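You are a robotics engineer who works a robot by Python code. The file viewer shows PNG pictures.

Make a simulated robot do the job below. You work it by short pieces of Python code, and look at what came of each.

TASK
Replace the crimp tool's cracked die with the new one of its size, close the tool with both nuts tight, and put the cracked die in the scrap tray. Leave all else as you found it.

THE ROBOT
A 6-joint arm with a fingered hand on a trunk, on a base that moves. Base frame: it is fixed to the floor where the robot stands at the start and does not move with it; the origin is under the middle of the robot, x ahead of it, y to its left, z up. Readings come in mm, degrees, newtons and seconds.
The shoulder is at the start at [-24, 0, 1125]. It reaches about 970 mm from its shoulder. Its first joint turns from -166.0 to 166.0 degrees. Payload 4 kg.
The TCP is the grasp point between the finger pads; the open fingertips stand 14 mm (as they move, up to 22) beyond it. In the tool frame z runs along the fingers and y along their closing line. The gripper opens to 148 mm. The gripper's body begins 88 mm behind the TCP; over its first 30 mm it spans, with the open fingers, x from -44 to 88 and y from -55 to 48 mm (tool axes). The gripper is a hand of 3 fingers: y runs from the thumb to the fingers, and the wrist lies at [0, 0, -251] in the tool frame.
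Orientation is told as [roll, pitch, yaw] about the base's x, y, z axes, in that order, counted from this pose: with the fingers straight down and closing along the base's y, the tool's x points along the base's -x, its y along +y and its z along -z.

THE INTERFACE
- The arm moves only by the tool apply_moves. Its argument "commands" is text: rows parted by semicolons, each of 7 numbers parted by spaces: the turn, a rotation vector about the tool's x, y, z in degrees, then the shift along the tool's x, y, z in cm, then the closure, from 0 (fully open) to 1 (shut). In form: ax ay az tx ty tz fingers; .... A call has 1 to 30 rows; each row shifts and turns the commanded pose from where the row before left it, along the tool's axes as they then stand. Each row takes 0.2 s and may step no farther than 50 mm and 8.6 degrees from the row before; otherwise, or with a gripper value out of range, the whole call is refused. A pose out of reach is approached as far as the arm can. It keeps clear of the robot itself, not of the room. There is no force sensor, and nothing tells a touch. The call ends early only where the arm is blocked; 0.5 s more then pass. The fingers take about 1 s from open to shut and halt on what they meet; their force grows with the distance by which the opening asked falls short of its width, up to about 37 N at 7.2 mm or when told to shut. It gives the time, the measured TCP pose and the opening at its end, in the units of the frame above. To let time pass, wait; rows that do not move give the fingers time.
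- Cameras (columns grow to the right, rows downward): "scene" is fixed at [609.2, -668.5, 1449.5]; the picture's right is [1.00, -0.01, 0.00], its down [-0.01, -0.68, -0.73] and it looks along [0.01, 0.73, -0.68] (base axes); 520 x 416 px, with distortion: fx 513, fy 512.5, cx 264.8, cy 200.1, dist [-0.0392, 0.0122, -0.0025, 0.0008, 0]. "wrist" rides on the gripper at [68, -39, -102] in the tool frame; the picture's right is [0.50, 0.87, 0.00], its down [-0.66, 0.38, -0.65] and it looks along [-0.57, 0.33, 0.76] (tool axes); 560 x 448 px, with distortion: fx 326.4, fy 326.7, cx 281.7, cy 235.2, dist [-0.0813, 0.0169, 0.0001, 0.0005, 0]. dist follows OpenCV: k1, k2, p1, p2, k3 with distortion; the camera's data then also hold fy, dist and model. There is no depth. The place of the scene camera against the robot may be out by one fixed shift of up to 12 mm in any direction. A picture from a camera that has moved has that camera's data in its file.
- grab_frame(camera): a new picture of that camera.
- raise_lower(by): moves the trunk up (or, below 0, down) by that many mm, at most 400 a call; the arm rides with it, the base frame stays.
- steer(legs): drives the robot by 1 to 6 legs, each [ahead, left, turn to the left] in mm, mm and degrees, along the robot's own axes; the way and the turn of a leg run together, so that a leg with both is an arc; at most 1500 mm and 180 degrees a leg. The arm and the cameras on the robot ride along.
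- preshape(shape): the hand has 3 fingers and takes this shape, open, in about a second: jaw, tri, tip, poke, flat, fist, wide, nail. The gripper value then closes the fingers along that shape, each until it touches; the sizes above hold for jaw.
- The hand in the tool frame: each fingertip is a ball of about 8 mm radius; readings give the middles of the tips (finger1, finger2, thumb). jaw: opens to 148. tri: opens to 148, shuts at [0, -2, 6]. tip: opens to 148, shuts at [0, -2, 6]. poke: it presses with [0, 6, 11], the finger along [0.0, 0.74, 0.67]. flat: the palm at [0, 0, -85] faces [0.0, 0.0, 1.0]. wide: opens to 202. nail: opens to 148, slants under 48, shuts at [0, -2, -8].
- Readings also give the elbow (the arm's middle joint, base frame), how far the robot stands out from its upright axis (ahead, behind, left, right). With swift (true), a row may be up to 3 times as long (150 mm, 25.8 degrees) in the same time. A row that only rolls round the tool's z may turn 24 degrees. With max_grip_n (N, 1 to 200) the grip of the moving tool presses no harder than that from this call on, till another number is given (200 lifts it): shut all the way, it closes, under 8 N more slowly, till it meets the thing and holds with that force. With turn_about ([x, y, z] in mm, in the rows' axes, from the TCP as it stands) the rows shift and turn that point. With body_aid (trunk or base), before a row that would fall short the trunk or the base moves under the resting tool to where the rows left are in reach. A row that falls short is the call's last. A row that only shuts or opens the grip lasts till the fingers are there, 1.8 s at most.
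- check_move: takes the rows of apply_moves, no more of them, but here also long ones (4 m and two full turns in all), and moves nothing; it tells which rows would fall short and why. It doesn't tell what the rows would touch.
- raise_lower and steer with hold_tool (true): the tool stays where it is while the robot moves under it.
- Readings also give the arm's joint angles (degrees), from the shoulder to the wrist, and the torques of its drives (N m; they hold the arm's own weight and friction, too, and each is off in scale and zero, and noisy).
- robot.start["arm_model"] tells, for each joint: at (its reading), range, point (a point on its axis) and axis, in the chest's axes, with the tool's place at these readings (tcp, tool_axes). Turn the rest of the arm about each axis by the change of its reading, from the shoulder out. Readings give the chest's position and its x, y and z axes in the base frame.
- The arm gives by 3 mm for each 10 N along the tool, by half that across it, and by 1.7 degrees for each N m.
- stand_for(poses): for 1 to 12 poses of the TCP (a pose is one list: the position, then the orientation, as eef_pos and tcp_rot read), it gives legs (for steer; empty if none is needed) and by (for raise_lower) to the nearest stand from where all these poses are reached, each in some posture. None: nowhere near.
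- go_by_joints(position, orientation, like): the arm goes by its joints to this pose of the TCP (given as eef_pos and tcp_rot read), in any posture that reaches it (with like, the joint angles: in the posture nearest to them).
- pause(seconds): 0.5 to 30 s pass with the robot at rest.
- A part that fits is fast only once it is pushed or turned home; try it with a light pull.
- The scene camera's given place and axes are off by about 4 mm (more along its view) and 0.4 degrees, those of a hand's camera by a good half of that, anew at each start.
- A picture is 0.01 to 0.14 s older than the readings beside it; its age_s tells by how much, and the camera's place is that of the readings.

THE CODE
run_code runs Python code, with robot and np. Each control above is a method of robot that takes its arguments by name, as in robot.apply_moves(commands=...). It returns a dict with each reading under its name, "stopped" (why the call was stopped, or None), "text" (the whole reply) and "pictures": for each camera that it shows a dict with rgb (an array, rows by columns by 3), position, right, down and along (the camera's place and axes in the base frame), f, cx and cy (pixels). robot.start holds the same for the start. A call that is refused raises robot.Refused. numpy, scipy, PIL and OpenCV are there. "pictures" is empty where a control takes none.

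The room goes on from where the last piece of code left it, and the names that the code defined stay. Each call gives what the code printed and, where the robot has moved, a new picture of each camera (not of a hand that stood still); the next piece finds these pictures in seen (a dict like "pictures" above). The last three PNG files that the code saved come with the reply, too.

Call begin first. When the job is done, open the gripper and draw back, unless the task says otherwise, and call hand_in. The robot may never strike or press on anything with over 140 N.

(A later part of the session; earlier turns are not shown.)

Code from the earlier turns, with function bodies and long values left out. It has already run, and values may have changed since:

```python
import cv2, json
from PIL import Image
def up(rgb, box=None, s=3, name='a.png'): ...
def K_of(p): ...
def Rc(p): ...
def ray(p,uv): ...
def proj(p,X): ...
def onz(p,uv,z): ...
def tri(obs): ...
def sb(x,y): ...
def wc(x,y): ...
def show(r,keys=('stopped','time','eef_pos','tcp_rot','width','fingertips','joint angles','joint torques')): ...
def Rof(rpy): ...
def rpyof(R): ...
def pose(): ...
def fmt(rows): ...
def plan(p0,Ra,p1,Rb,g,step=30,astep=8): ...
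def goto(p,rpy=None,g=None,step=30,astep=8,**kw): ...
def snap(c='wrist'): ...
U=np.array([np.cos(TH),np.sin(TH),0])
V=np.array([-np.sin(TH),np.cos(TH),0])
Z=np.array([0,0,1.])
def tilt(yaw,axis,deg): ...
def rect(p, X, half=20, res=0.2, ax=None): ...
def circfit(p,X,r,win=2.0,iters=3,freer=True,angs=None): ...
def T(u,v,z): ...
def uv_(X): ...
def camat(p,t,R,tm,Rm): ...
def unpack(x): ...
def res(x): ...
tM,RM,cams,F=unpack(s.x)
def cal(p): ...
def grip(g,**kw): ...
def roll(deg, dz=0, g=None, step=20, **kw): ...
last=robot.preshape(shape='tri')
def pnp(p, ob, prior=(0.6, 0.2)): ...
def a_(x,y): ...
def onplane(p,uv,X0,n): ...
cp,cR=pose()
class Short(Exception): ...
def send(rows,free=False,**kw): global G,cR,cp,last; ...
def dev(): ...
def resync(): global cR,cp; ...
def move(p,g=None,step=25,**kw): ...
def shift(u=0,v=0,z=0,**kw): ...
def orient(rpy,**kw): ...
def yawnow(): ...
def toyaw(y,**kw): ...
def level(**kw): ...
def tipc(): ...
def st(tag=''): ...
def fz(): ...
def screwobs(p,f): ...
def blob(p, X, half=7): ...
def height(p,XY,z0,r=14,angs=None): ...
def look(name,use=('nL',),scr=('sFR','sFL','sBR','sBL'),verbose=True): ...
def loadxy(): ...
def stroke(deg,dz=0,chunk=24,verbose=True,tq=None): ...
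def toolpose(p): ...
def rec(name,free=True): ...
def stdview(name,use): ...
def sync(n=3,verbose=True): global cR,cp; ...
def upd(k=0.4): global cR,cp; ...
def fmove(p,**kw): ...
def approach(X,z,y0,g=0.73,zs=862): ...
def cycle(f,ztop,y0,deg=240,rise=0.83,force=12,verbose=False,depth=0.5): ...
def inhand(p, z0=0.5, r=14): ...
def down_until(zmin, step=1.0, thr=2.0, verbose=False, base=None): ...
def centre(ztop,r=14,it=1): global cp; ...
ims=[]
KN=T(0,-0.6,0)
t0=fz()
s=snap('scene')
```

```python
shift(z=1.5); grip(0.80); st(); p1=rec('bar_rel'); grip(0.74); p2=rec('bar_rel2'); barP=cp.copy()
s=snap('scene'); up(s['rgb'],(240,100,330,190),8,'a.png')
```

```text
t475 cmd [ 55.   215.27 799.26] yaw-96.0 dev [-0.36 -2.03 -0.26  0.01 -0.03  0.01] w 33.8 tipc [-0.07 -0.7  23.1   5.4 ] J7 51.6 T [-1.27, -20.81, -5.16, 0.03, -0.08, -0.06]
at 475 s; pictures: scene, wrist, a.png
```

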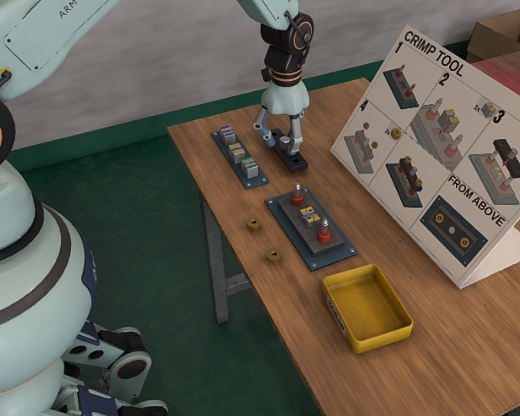

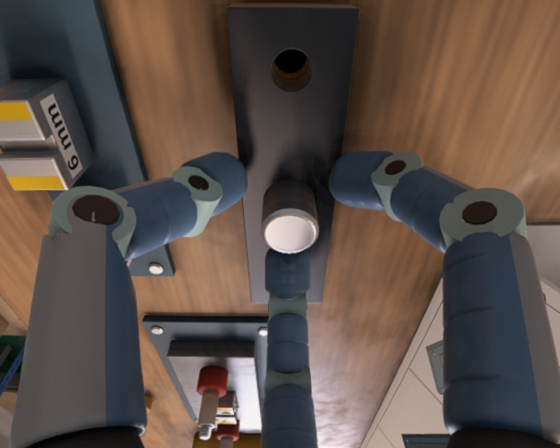

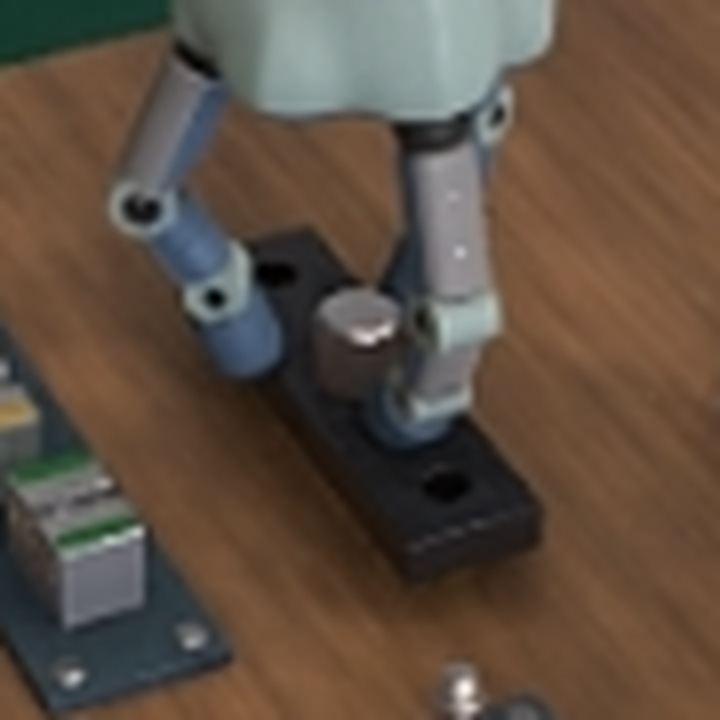

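```python
shift(z=30,step=10); upd(0.6); fmove([*cp[:2],875]); sync(3); grip(0.0)
ims=[]
for nm,pos,y in (('d2',T(0,-25,860),-96.15),('d3',T(10,0,850),-186.15),('d0',T(-10,0,850),-6.15),('d1',T(0,25,860),83.85)):
    fmove([*pos[:2],870]); toyaw(y); upd(); fmove(pos); level(); q=look(nm,use=()); ims.append(q['rgb']); shift(z=870-cp[2])
Image.fromarray(np.vstack([np.hstack(ims[:2]),np.hstack(ims[2:4])])).save('a.png')
up(np.vstack([np.hstack([rect(cams[n],T(0,0,793),(30,25),0.1) for n in nn]) for nn in (('d0','d1'),('d2','d3'))]),None,1,'b.png')
```

```text
sync [ 0.01  1.04 -0.5   0.01 -0.02  0.01]
d2 ['sFR', 'sBR'] corr [-0.02  0.07 -0.11  0.03 -0.01 -0.03] cost 0.1 tool-cmd [ 0.06  0.09 -0.3 ]
d3 ['sFR', 'sBR', 'sBL'] corr [-0.07  0.77 -0.55  0.22 -0.01 -0.11] cost 2.4 tool-cmd [ 0.13  0.97 -0.62]
d0 ['sFR', 'sFL', 'sBR', 'sBL'] corr [-0.57  0.75 -0.93  0.08  0.22  0.03] cost 3.9 tool-cmd [-0.45  0.71 -1.22]
d1 ['sFL', 'sBL'] corr [ 0.05  0.71  0.08  0.13  0.   -0.07] cost 1.7 tool-cmd [0.3  0.69 0.06]
at 496 s; pictures: scene, wrist, a.png, b.png
```

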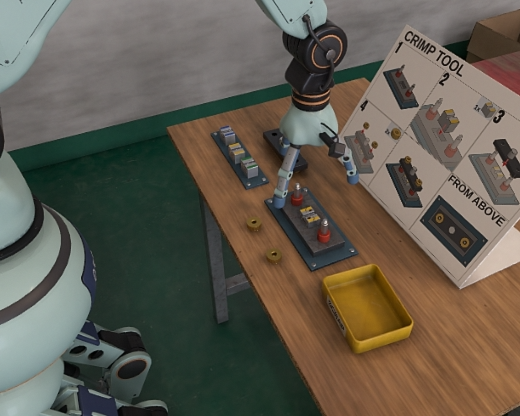

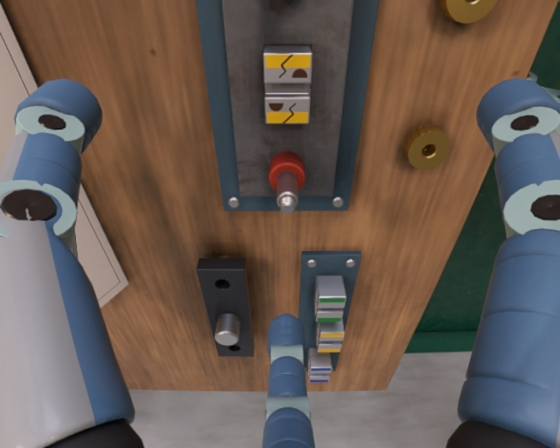

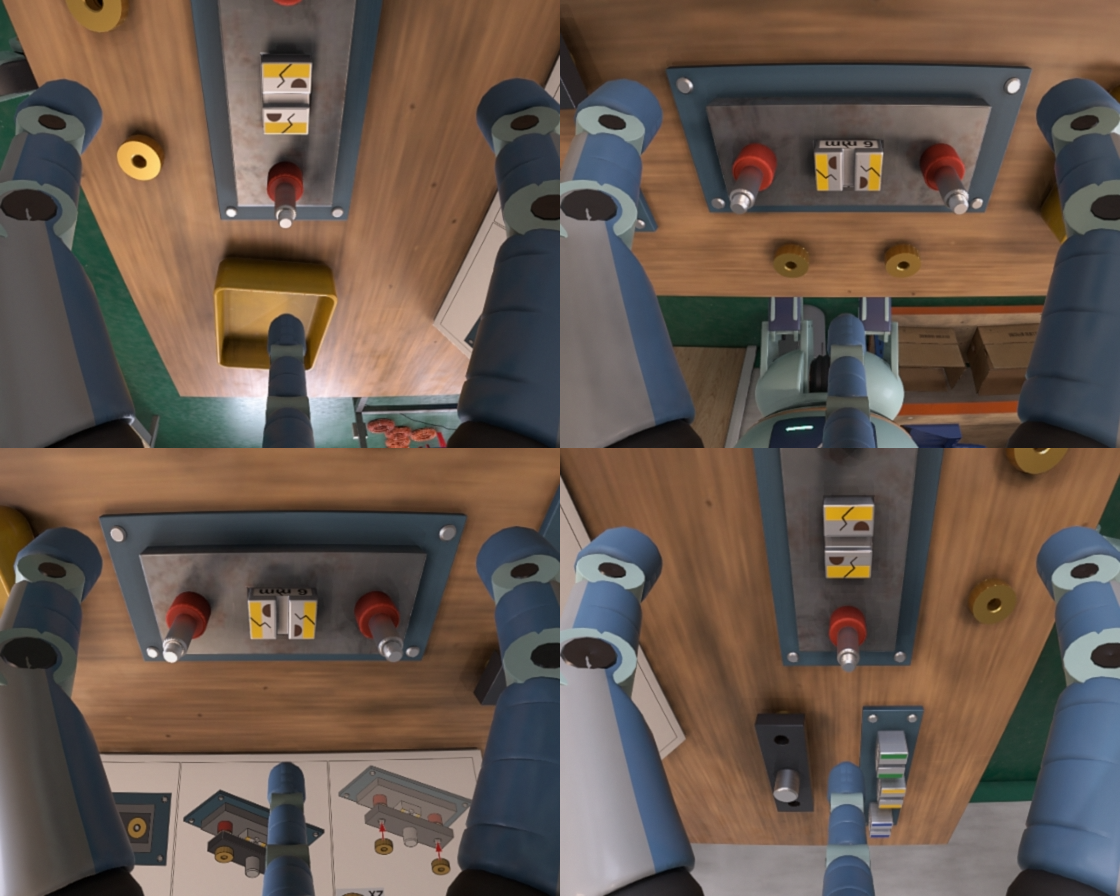

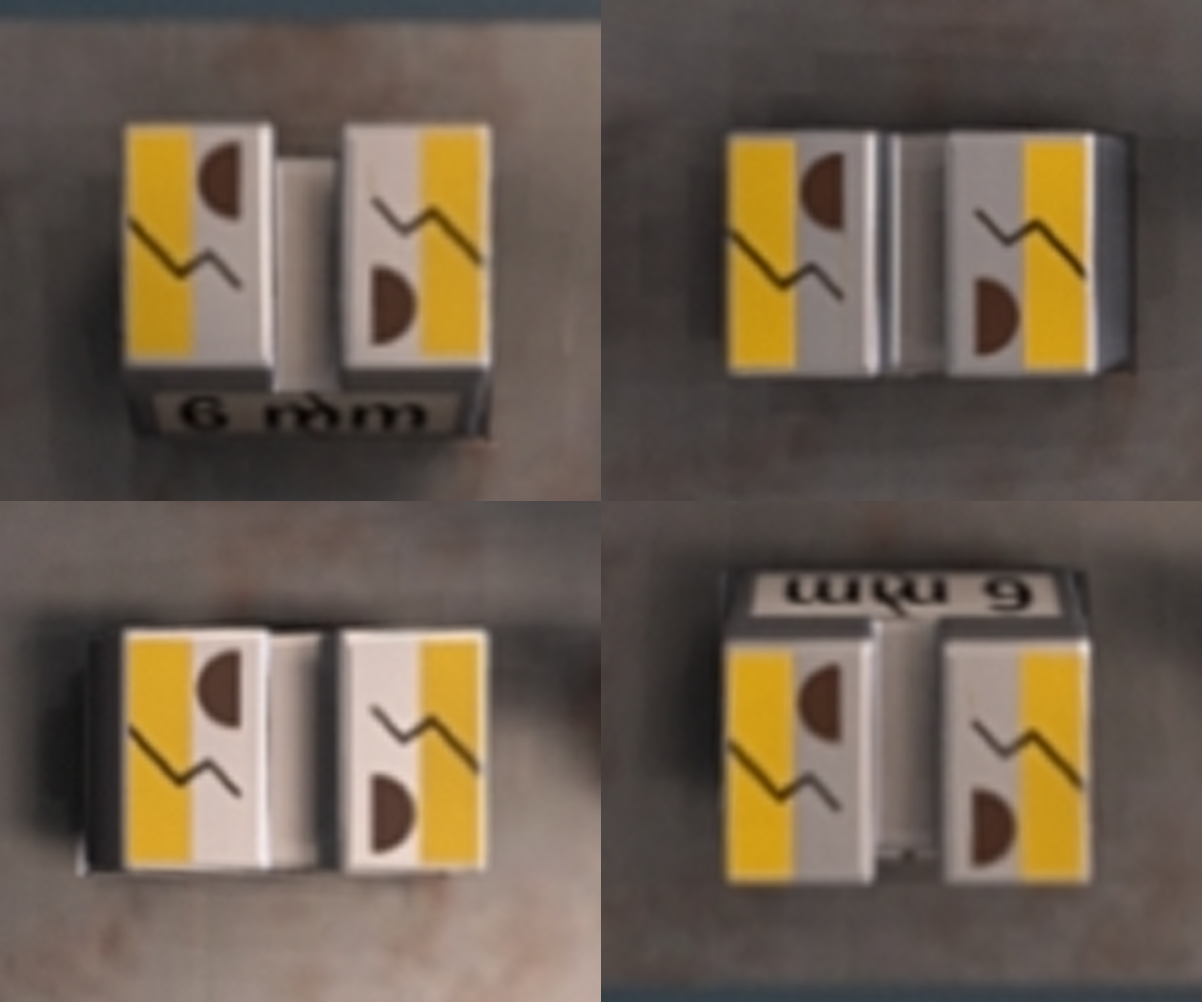

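```python
def plane_z(names,X,half,zs,res=0.2):
    out=[]
    for z in zs:
        ts=[cv2.GaussianBlur(rect(cams[n],[X[0],X[1],z],half,res).astype(np.float32),(0,0),1.5) for n in names]
        ts=[(t[...,0]-t[...,2])/(t.sum(-1)+10) for t in ts]
        ts=[(t-t.mean())/t.std() for t in ts]
        out.append(np.mean([(ts[i]*ts[j]).mean() for i in range(len(ts)) for j in range(i)]))
    return zs[int(np.argmax(out))],max(out)
print(plane_z(['d0','d1','d2','d3'],T(0,-0.7,0),(19,13),np.arange(790,798,0.25)))
d0,d3=cams['d0'],cams['d3']
up(d0['rgb'],(90,50,480,230),3.5,'a.png'); up(d3['rgb'],(90,50,480,230),3.5,'b.png')
up(rect(cams['side1'],T(-27,0,785),(80,30),0.125,(-V,-Z)),None,1,'c.png')
```

```text
(np.float64(793.5), np.float32(0.9494794))
at 496 s; pictures: a.png, b.png, c.png
```

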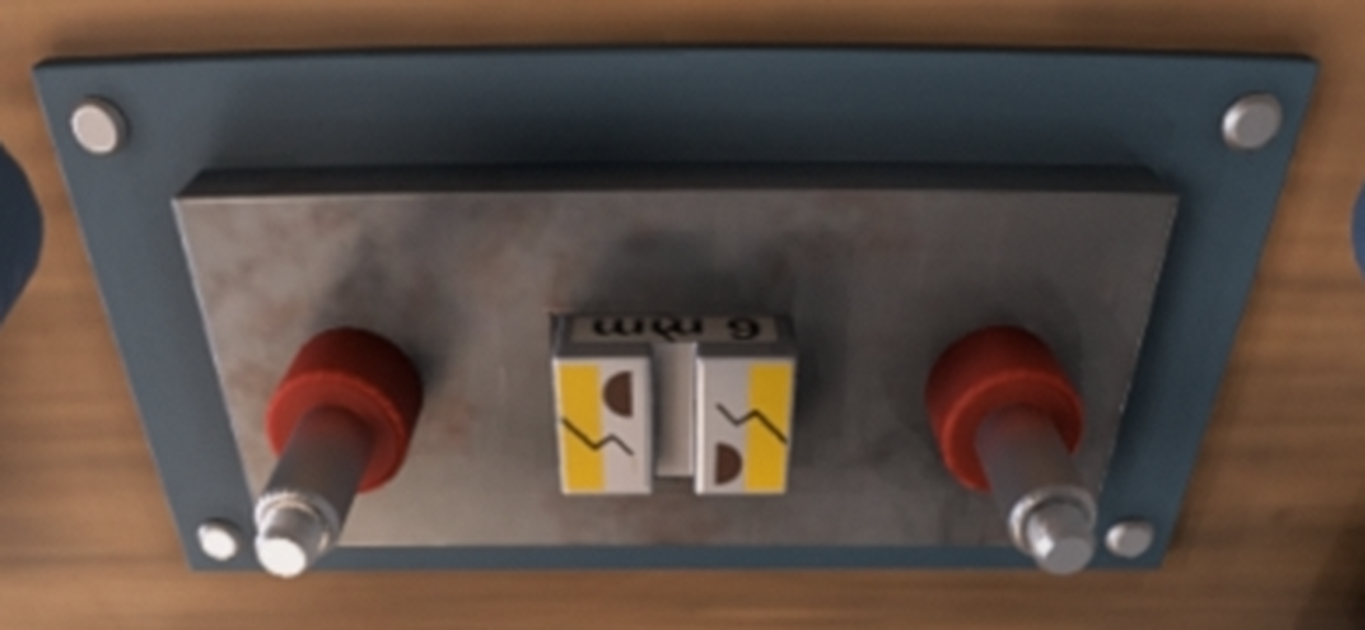

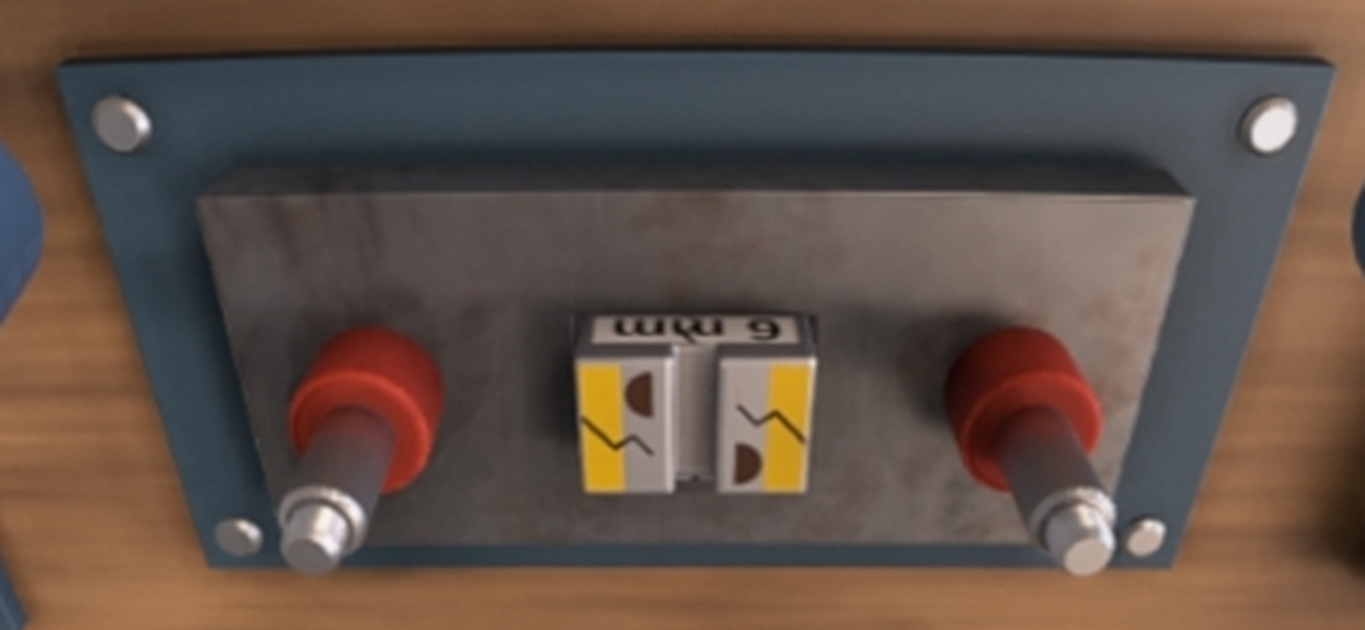

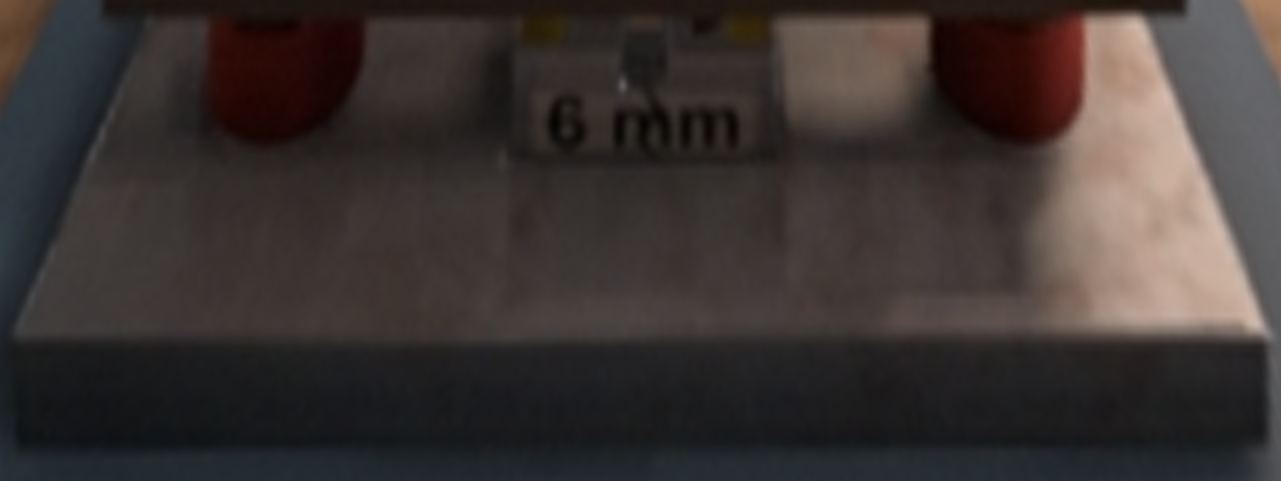

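```python
def b_(x,y): return (90+(x+.5)/3.5-.5,50+(y+.5)/3.5-.5)
for nm,a,b in (('studR',(283,553),(1084,552)),('studL',(1063,551),(313,551)),('blkFR',(174,199),None),):
    if b: 
        X,e=tri([(d0,b_(*a)),(d3,b_(*b))]); print(nm,uv_(X),e)
for z in (778,779,780,781):
    print(z,uv_(onz(d0,b_(174,199),z)),uv_(onz(d0,b_(1178,194),z)),uv_(onz(d0,b_(660,546),z)),'|',uv_(onz(d3,b_(198,199),z)),uv_(onz(d3,b_(1194,199),z)),uv_(onz(d3,b_(700,544),z)))
print('die corners')
for q,cs in ((d0,[(555,358),(796,357),(788,494),(561,494)]),(d3,[(577,360),(817,359),(808,493),(584,493)])):
    print([uv_(onz(q,b_(*c),793.5))[:2].round(1).tolist() for c in cs])
print('pocket edge',uv_(onz(d0,b_(552,313),780)),uv_(onz(d0,b_(797,313),780)),uv_(onz(d3,b_(571,314),780)),uv_(onz(d3,b_(817,314),780)))
for z in (793,795,797):
    print(z,uv_(onz(d0,b_(335,371),z)),uv_(onz(d3,b_(355,371),z)))
```

```text
studR [ -0.42 -53.27 826.93] [0.2, 0.2]
studL [ -0.26  51.74 826.85] [0.0, 0.0]
778 [-31.58 -76.64 778.  ] [-31.91  76.16 778.  ] [ 33.9   -3.14 778.  ] | [ 31.02  75.66 778.  ] [ 30.85 -76.91 778.  ] [-34.35  -2.06 778.  ]
779 [-31.92 -76.21 779.  ] [-32.25  75.71 779.  ] [ 33.18  -3.13 779.  ] | [ 31.36  75.24 779.  ] [ 31.2  -76.46 779.  ] [-33.63  -2.03 779.  ]
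780 [-32.25 -75.77 780.  ] [-32.58  75.26 780.  ] [ 32.46  -3.12 780.  ] | [ 31.7   74.82 780.  ] [ 31.54 -76.   780.  ] [-32.91  -2.01 780.  ]
781 [-32.59 -75.33 781.  ] [-32.92  74.82 781.  ] [ 31.75  -3.11 781.  ] | [ 32.04  74.39 781.  ] [ 31.88 -75.55 781.  ] [-32.19  -1.99 781.  ]
die corners
[[-11.9, -18.4], [-11.9, 17.7], [12.4, 18.0], [12.3, -19.0]]
[[11.0, 17.3], [11.1, -18.9], [-12.9, -19.3], [-12.9, 17.5]]
pocket edge [-12.99 -19.88 780.  ] [-12.87  18.99 780.  ] [ 12.24  19.14 780.  ] [ 12.21 -20.13 780.  ]
793 [ -9.89 -52.22 793.  ] [  9.2   51.64 793.  ]
795 [-10.91 -51.58 795.  ] [ 10.22  51.01 795.  ]
797 [-11.92 -50.93 797.  ] [ 11.25  50.39 797.  ]
at 496 s; pictures: none, as the robot has not moved
```

```python
DIE=T(-0.35,-0.65,0)
approach(DIE-U*7.5,812,-66.15,g=0.655); st()
q=look('e0',use=()); 
print('tool',uv_(q['t']),rpyof(q['Rt']))
up(rect(q,T(0,0,793.5),(45,35),0.1),None,1,'a.png')
```

```text
t504 cmd [ -7.77   0.   812.16] yaw-66.0 dev [-0.29  0.94  0.24 -0.03  0.03  0.12] w 50.8 tipc [ 0.51  0.47 33.78  5.93] J7 -4.8 T [-0.13, -18.65, -4.14, -0.1, -0.11, -0.04]
e0 ['sFR', 'sBL'] corr [ 0.48 -0.45 -0.84  0.   -0.03 -0.02] cost 1.9 tool-cmd [ 0.7  -0.33 -0.89]
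tool [ -7.27  -0.59 811.27] [ -0.06   0.01 -66.02]
at 504 s; pictures: scene, wrist, a.png
```

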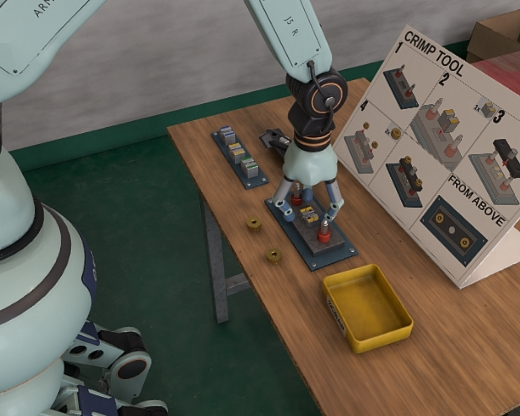

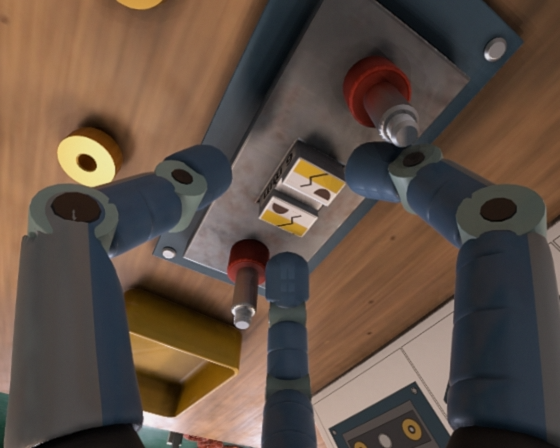

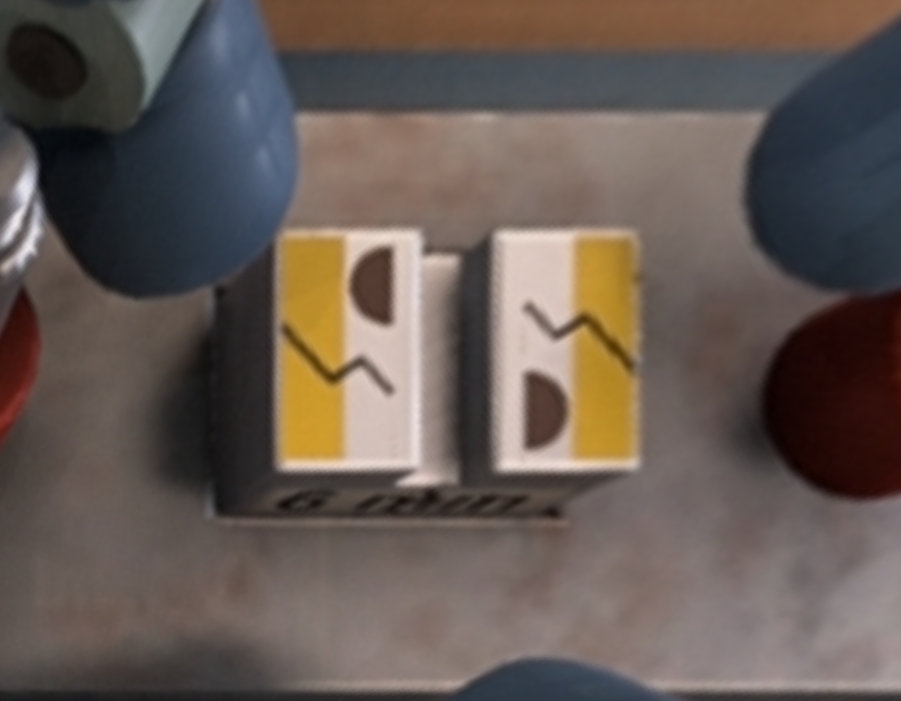

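```python
for z in (808,804,800,798,796.5,795.5): 
    move([*cp[:2],z]); st()
pa=rec('e1')
grip(1.0,max_grip_n=8); st('grip'); print(last['fingertips'])
pb=rec('e2'); last=robot.pause(seconds=1.0); print(last['fingertips'],last['width'])
up(np.hstack([q['rgb'][110:330,150:430] for q in (pa,pb)]),None,2.6,'a.png')
```

```text
t504 cmd [ -7.77   0.   808.  ] yaw-66.0 dev [ 0.81 -1.66 -0.8   0.06  0.07  0.12] w 50.8 tipc [ 0.51  0.47 33.78  5.93] J7 -5.0 T [-0.04, -18.79, -4.07, 0.02, -0.08, -0.11]
 t505 cmd [ -7.77   0.   804.  ] yaw-66.0 dev [-0.79 -1.66  0.1   0.06  0.07  0.12] w 50.8 tipc [ 0.51  0.47 33.78  5.93] J7 -5.0 T [0.06, -18.91, -4.06, 0.01, -0.07, -0.08]
 t505 cmd [ -7.77   0.   800.  ] yaw-66.0 dev [ 0.61 -1.56  0.3   0.06  0.07  0.02] w 50.8 tipc [ 0.51  0.47 33.78  5.93] J7 -5.0 T [-0.33, -18.81, -3.86, -0.05, -0.1, -0.04]
 t506 cmd [ -7.77   0.   798.  ] yaw-66.0 dev [-0.39 -0.36  0.1  -0.03  0.03  0.12] w 50.8 tipc [ 0.51  0.47 33.78  5.93] J7 -4.9 T [-0.17, -18.46, -3.99, -0.02, -0.07, -0.09]
 t506 cmd [ -7.77   0.   796.5 ] yaw-66.0 dev [ 0.51 -0.56  0.2   0.06  0.07  0.12] w 50.8 tipc [ 0.51  0.47 33.78  5.93] J7 -4.9 T [-0.04, -18.47, -4.2, -0.03, -0.1, -0.07]
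 t506 cmd [ -7.77   0.   795.5 ] yaw-66.0 dev [-0.19 -1.06 -0.3   0.06  0.07  0.12] w 50.8 tipc [ 0.51  0.47 33.78  5.93] J7 -4.9 T [-0.01, -18.73, -4.18, -0.01, -0.11, -0.04]
grip t509 cmd [ -7.77   0.   795.5 ] yaw-66.0 dev [ 0.21 -1.16 -0.8  -0.03  0.03  0.12] w 24.5 tipc [-1.11 15.15 24.09  5.53] J7 -4.9 T [-0.09, -19.03, -4.22, -0.03, -0.03, -0.04]
[[22.8, 12.2, 5.4], [-25.0, 12.0, 6.4], [0.4, -8.9, 4.8]]
[[22.8, 12.2, 5.4], [-25.0, 12.0, 6.4], [0.7, -11.1, 4.8]] 24.7
at 510 s; pictures: scene, wrist, a.png
```

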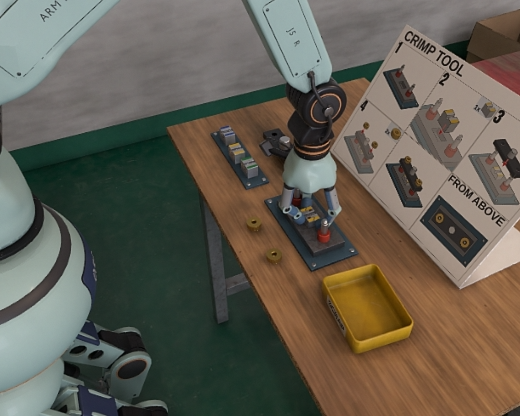

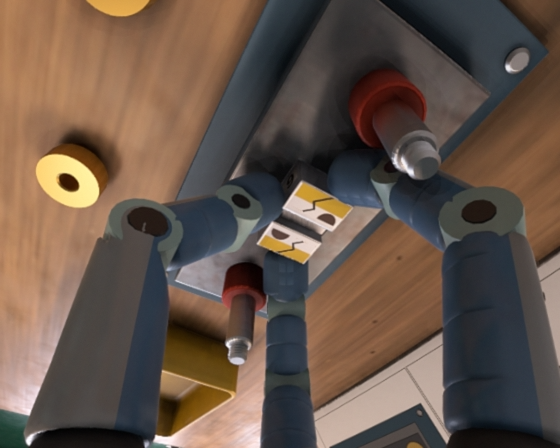

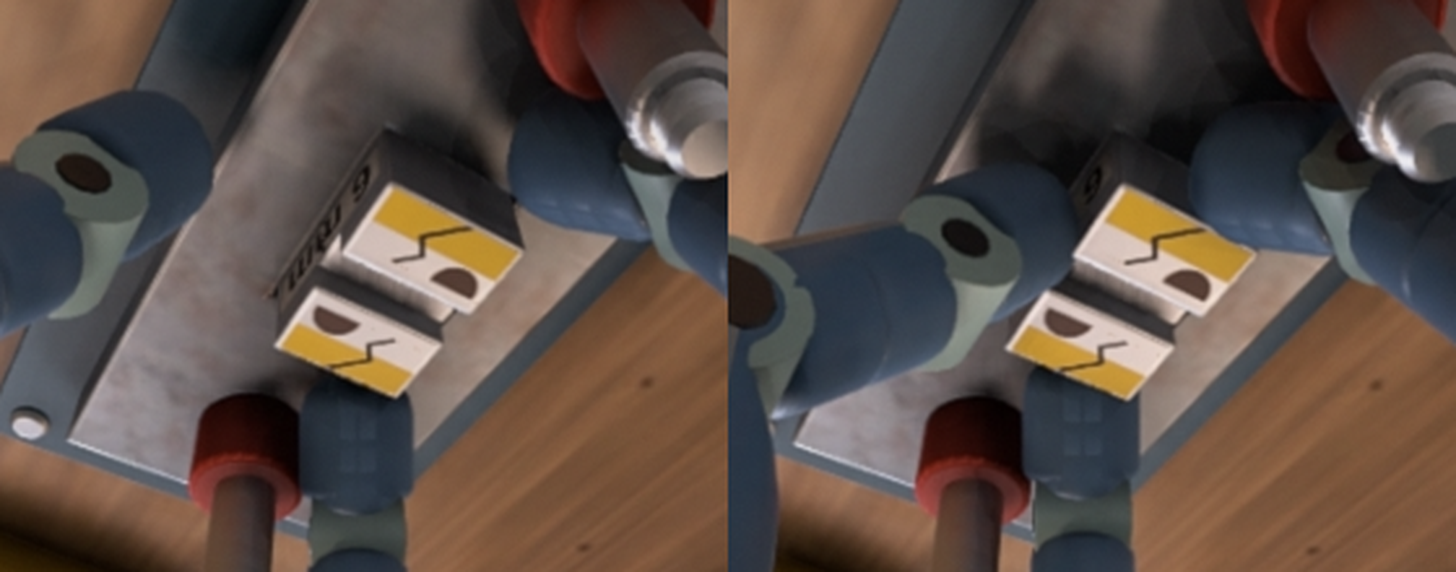

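```python
ims=[]
for i,dz in enumerate((3,3,4,4,6)):
    shift(z=dz,step=2); st(); print(last['fingertips']); 
    if i in(1,3,4): ims.append(rec('e3_%d'%i)['rgb'][90:310,170:410])
    if fz()<-23: break
last=robot.pause(seconds=4.0); ims.append(rec('e4')['rgb'][90:310,170:410]); print(last['fingertips'])
up(np.vstack([np.hstack(ims[:2]),np.hstack(ims[2:4])]),None,2.6,'a.png')
```

```text
t511 cmd [ -7.77   0.   798.5 ] yaw-66.0 dev [ 0.11  1.04 -1.3  -0.03  0.03  0.12] w 24.7 tipc [-1.   12.64 23.8   5.53] J7 -4.9 T [0.17, -19.77, -4.57, -0.01, -0.13, -0.07]
[[22.8, 12.2, 5.4], [-24.8, 12.9, 6.4], [0.7, -11.1, 4.8]]
 t512 cmd [ -7.77   0.   801.5 ] yaw-66.0 dev [-0.09  0.24 -0.8  -0.03  0.03  0.12] w 24.7 tipc [-0.99 12.99 23.81  5.53] J7 -4.9 T [0.09, -20.13, -4.45, 0.0, -0.1, -0.07]
[[22.8, 12.2, 5.4], [-24.8, 12.9, 6.4], [-0.2, -10.8, 4.8]]
 t512 cmd [ -7.77   0.   805.5 ] yaw-66.0 dev [ 0.21  0.84 -1.1  -0.03  0.03  0.12] w 24.1 tipc [-0.53 12.82 23.63  5.1 ] J7 -4.9 T [0.01, -19.28, -4.54, 0.01, -0.08, -0.07]
[[23.1, 13.1, 4.2], [-24.1, 14.4, 6.3], [-0.2, -10.8, 4.8]]
 t513 cmd [ -7.77   0.   809.5 ] yaw-66.0 dev [-0.19  0.84 -0.9   0.06  0.07  0.12] w 24.2 tipc [-0.55 12.85 23.65  4.77] J7 -4.9 T [0.1, -18.97, -4.27, 0.0, 0.0, -0.07]
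[[23.1, 13.1, 4.2], [-24.2, 12.6, 5.3], [-0.2, -10.8, 4.8]]
 t514 cmd [ -7.77   0.   815.5 ] yaw-66.0 dev [ 0.41  0.24 -1.7   0.06  0.07  0.12] w 23.3 tipc [-0.45 12.75 23.55  5.17] J7 -4.8 T [0.02, -19.19, -4.25, -0.04, 0.0, -0.06]
[[23.1, 13.1, 4.2], [-24.0, 13.3, 6.5], [-0.2, -10.8, 4.8]]
[[23.1, 13.1, 4.2], [-24.0, 13.3, 6.5], [-0.2, -10.8, 4.8]]
at 518 s; pictures: scene, wrist, a.png
```

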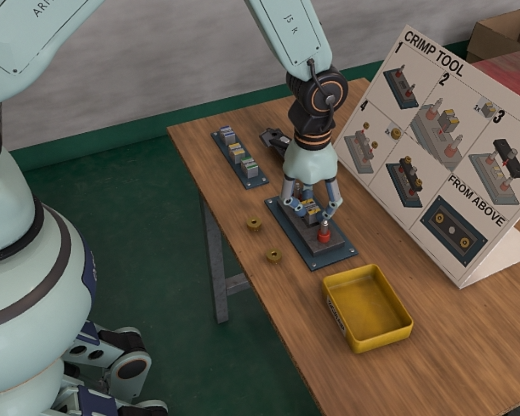

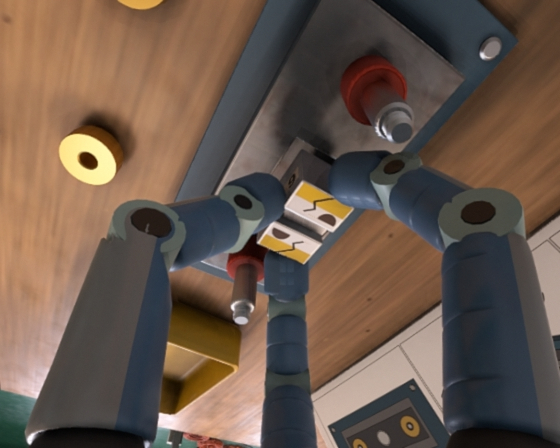

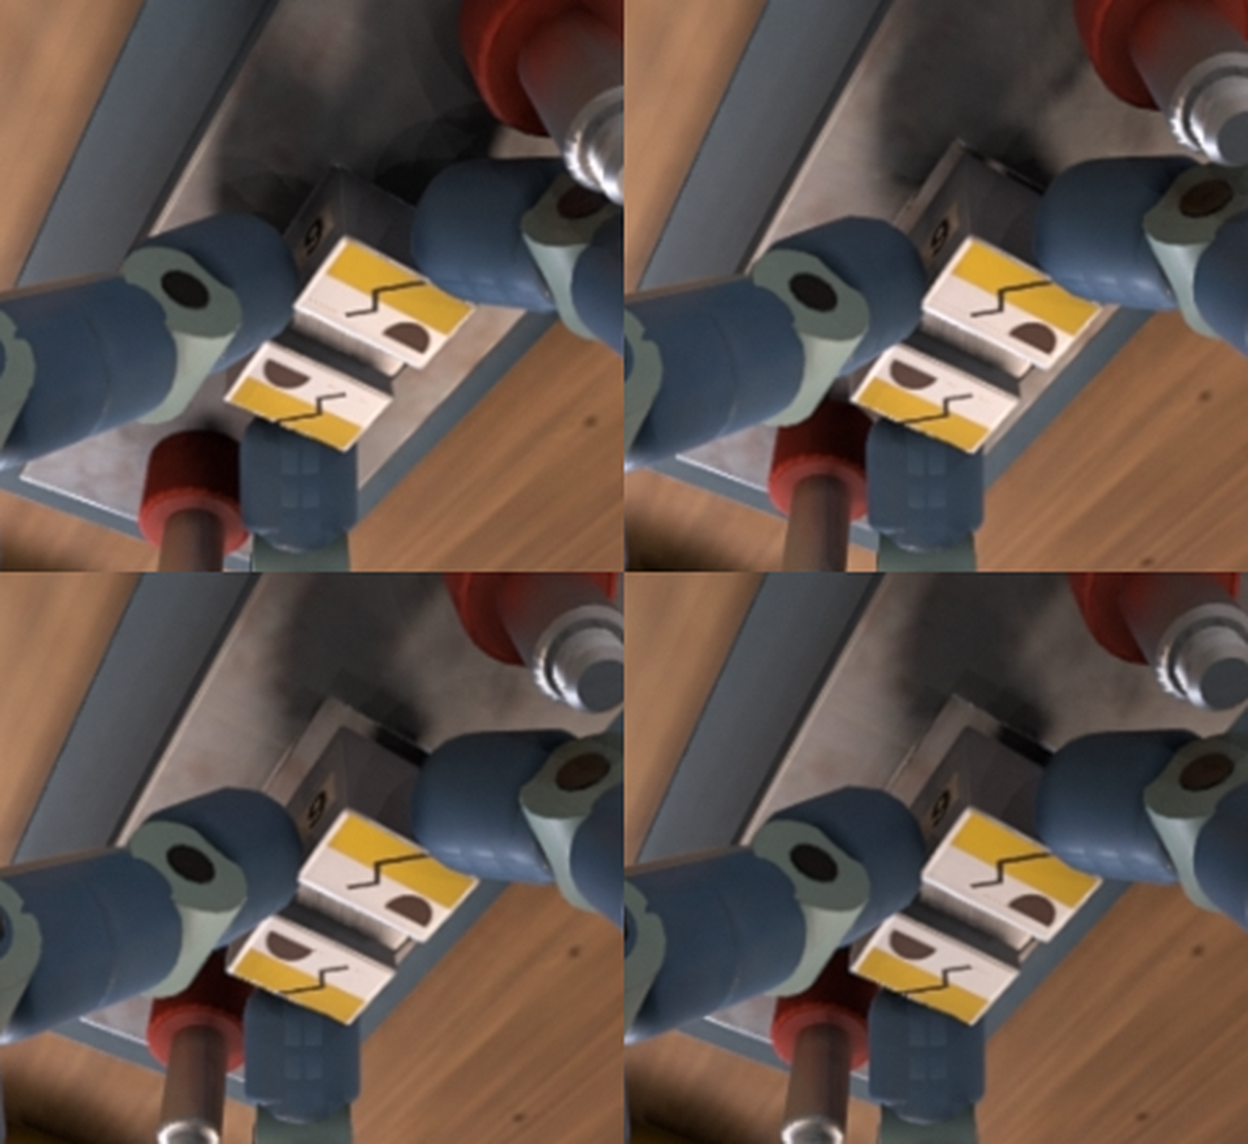

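```python
shift(z=45,step=10); upd(); 
move(T(-105,-120,862),step=15); upd(); move(T(-105,-120,800),step=10); upd(); st()
pk=rec('park')
down_until(776,1.0,1.5)
```

```text
t524 cmd [-105.2  -120.65  799.84] yaw-66.0 dev [ 0.13 -1.01 -0.24  0.03  0.04  0.06] w 24.0 tipc [-0.03 12.34 23.14  5.1 ] J7 -31.3 T [0.84, -17.73, -2.87, 0.04, -0.1, -0.11]
touch 1.6 t534 cmd [-105.2  -120.65  785.84] yaw-66.0 dev [ 0.63 -0.21  1.16 -0.06 -0.    0.06] w 23.5 tipc [-0.39 14.32 23.52  5.03] J7 -32.1 T [0.77, -15.64, -1.99, -0.01, 0.07, -0.09]
at 534 s; pictures: scene, wrist
```

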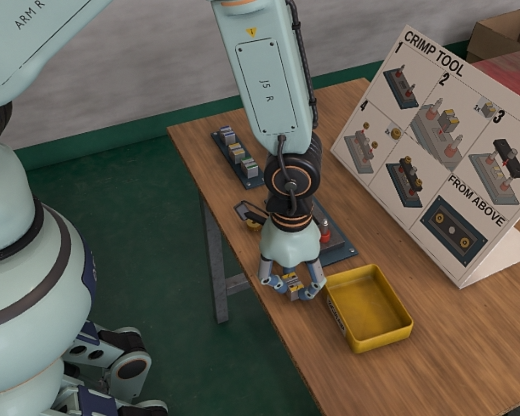

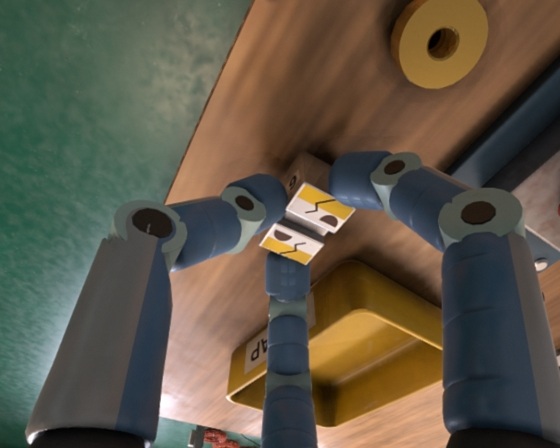

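```python
shift(z=0.7); grip(0.655); oldP=cp.copy(); st(); shift(z=30,step=10); upd(0.6); fmove([*cp[:2],870]); sync(3); grip(0.0)
for nm,pos,y in (('p2',T(0,-25,860),-96.15),('p3',T(10,0,850),-186.15),('p0',T(-10,0,850),-6.15),('p1',T(0,25,860),83.85)):
    fmove([*pos[:2],870]); toyaw(y); upd(); fmove(pos); level(); q=look(nm,use=()); shift(z=870-cp[2])
def bright(a,k=1.6): return np.clip(a.astype(float)*k,0,255).astype(np.uint8)
up(bright(np.vstack([np.hstack([rect(cams[n],T(0,0,780.5),(30,25),0.1) for n in nn]) for nn in (('p0','p1'),('p2','p3'))])),None,1,'a.png')
RK=T(-46,240,0); ims=[]
for nm,pos,y in (('r1',RK+V*25+Z*845,83.85),('r0',RK-U*15+Z*835,-6.15),('r2',RK-V*25+Z*845,-96.15),('r3',RK+U*15+Z*835,-186.15)):
    fmove([*pos[:2],860]); toyaw(y); upd(); fmove(pos); level(); upd(); q=cal(rec(nm)); cams[nm]=q; ims.append(q['rgb']); shift(z=860-cp[2])
Image.fromarray(np.vstack([np.hstack(ims[:2]),np.hstack(ims[2:4])])).save('b.png')
up(np.vstack([np.hstack([rect(cams[n],RK+Z*790,(30,25),0.1) for n in nn]) for nn in (('r0','r1'),('r2','r3'))]),None,1,'c.png')
```

```text
t536 cmd [-105.2  -120.65  786.54] yaw-66.0 dev [-0.27 -0.11  0.26  0.03  0.04  0.06] w 51.9 tipc [ 0.14  0.6  33.3   6.27] J7 -32.3 T [0.66, -17.06, -2.84, -0.02, -0.02, -0.07]
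sync [-0.13  1.38 -0.31 -0.01  0.03  0.06]
p2 ['sFR', 'sBR'] corr [-0.22 -0.38  0.   -0.08  0.06 -0.02] cost 0.6 tool-cmd [-0.1  -0.51  0.13]
p3 ['sFR', 'sFL', 'sBR', 'sBL'] corr [-0.39  0.25 -0.27  0.12 -0.06 -0.01] cost 1.5 tool-cmd [-0.18  0.42  0.08]
p0 ['sFR', 'sFL', 'sBR', 'sBL'] corr [ 0.04  0.3  -0.41  0.06  0.06  0.03] cost 0.6 tool-cmd [ 0.11  0.13 -0.24]
p1 ['sFL', 'sBL'] corr [ 0.16  0.83  0.26  0.18 -0.02 -0.06] cost 2.0 tool-cmd [0.61 0.99 0.06]
at 574 s; pictures: scene, wrist, a.png, b.png, c.png
```

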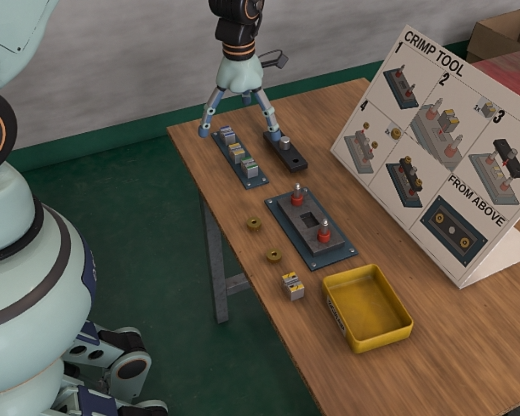

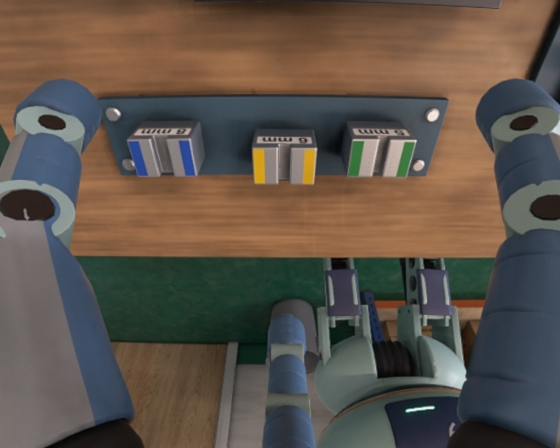

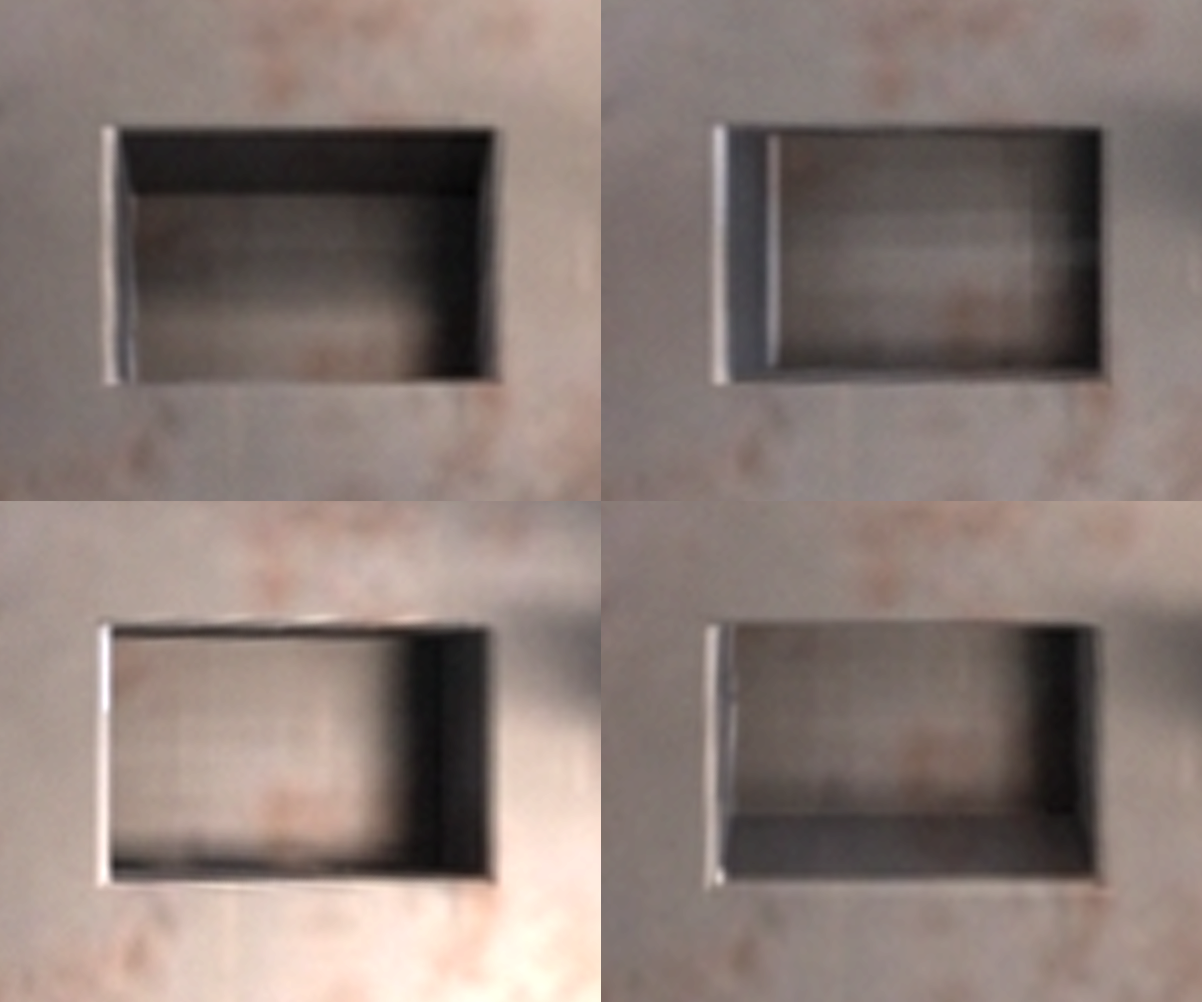

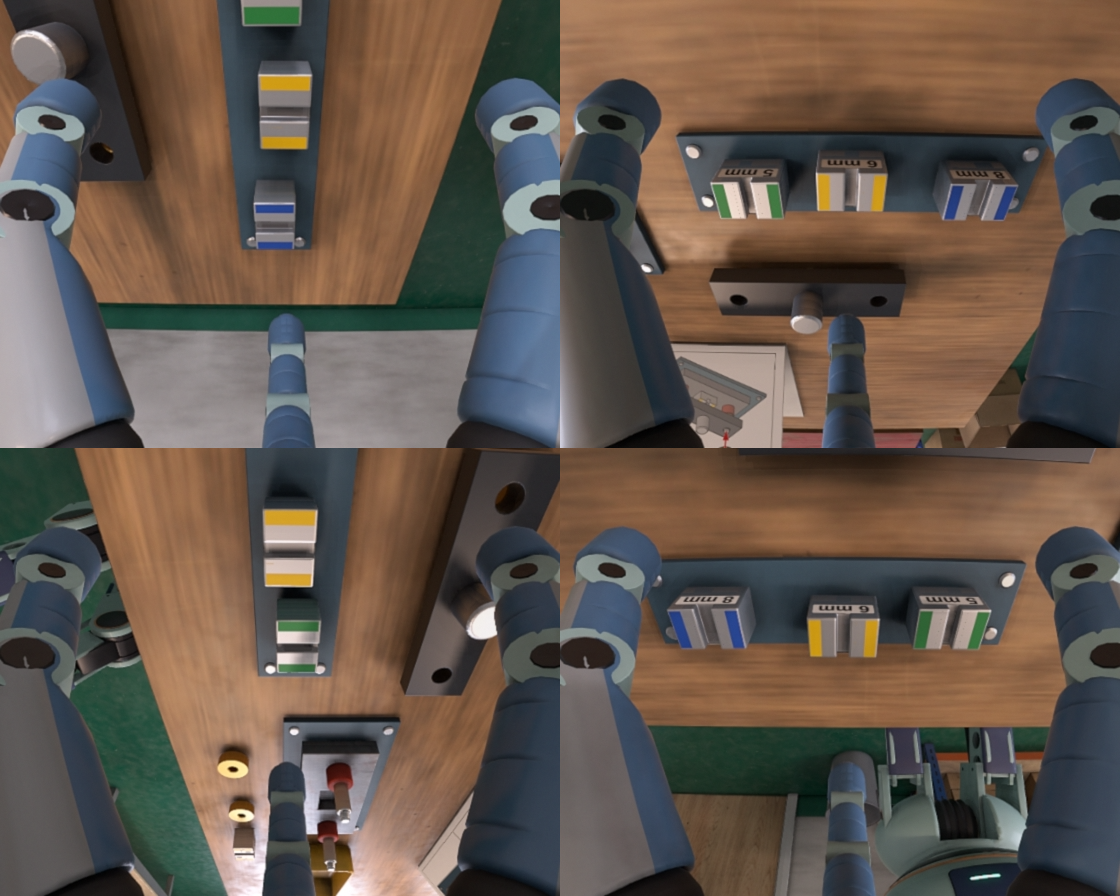

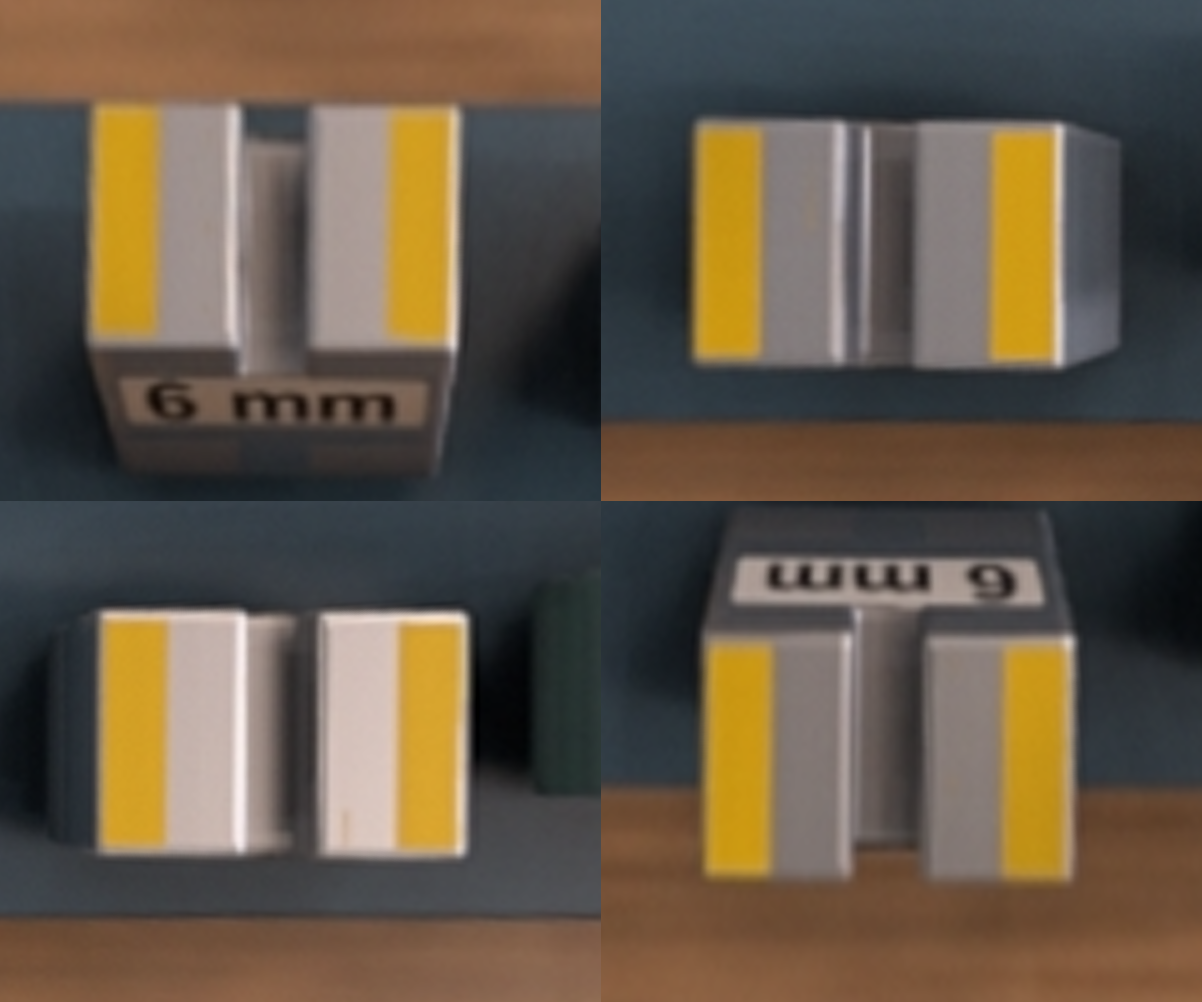

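```python
zz=plane_z(['r0','r3'],T(-45,242,0),(19,13),np.arange(788,796,0.25)); print(zz)
ZR=zz[0]
im=np.vstack([rect(cams[n],T(-45,242,ZR),(100,25),0.15) for n in ('r0','r3')])
for x in range(-100,101,10): cv2.line(im,(int((x+100)/0.15),0),(int((x+100)/0.15),12),(255,0,0),1)
up(im,None,1,'a.png')
```

```text
(np.float64(792.75), np.float32(0.78545004))
at 574 s; pictures: a.png
```

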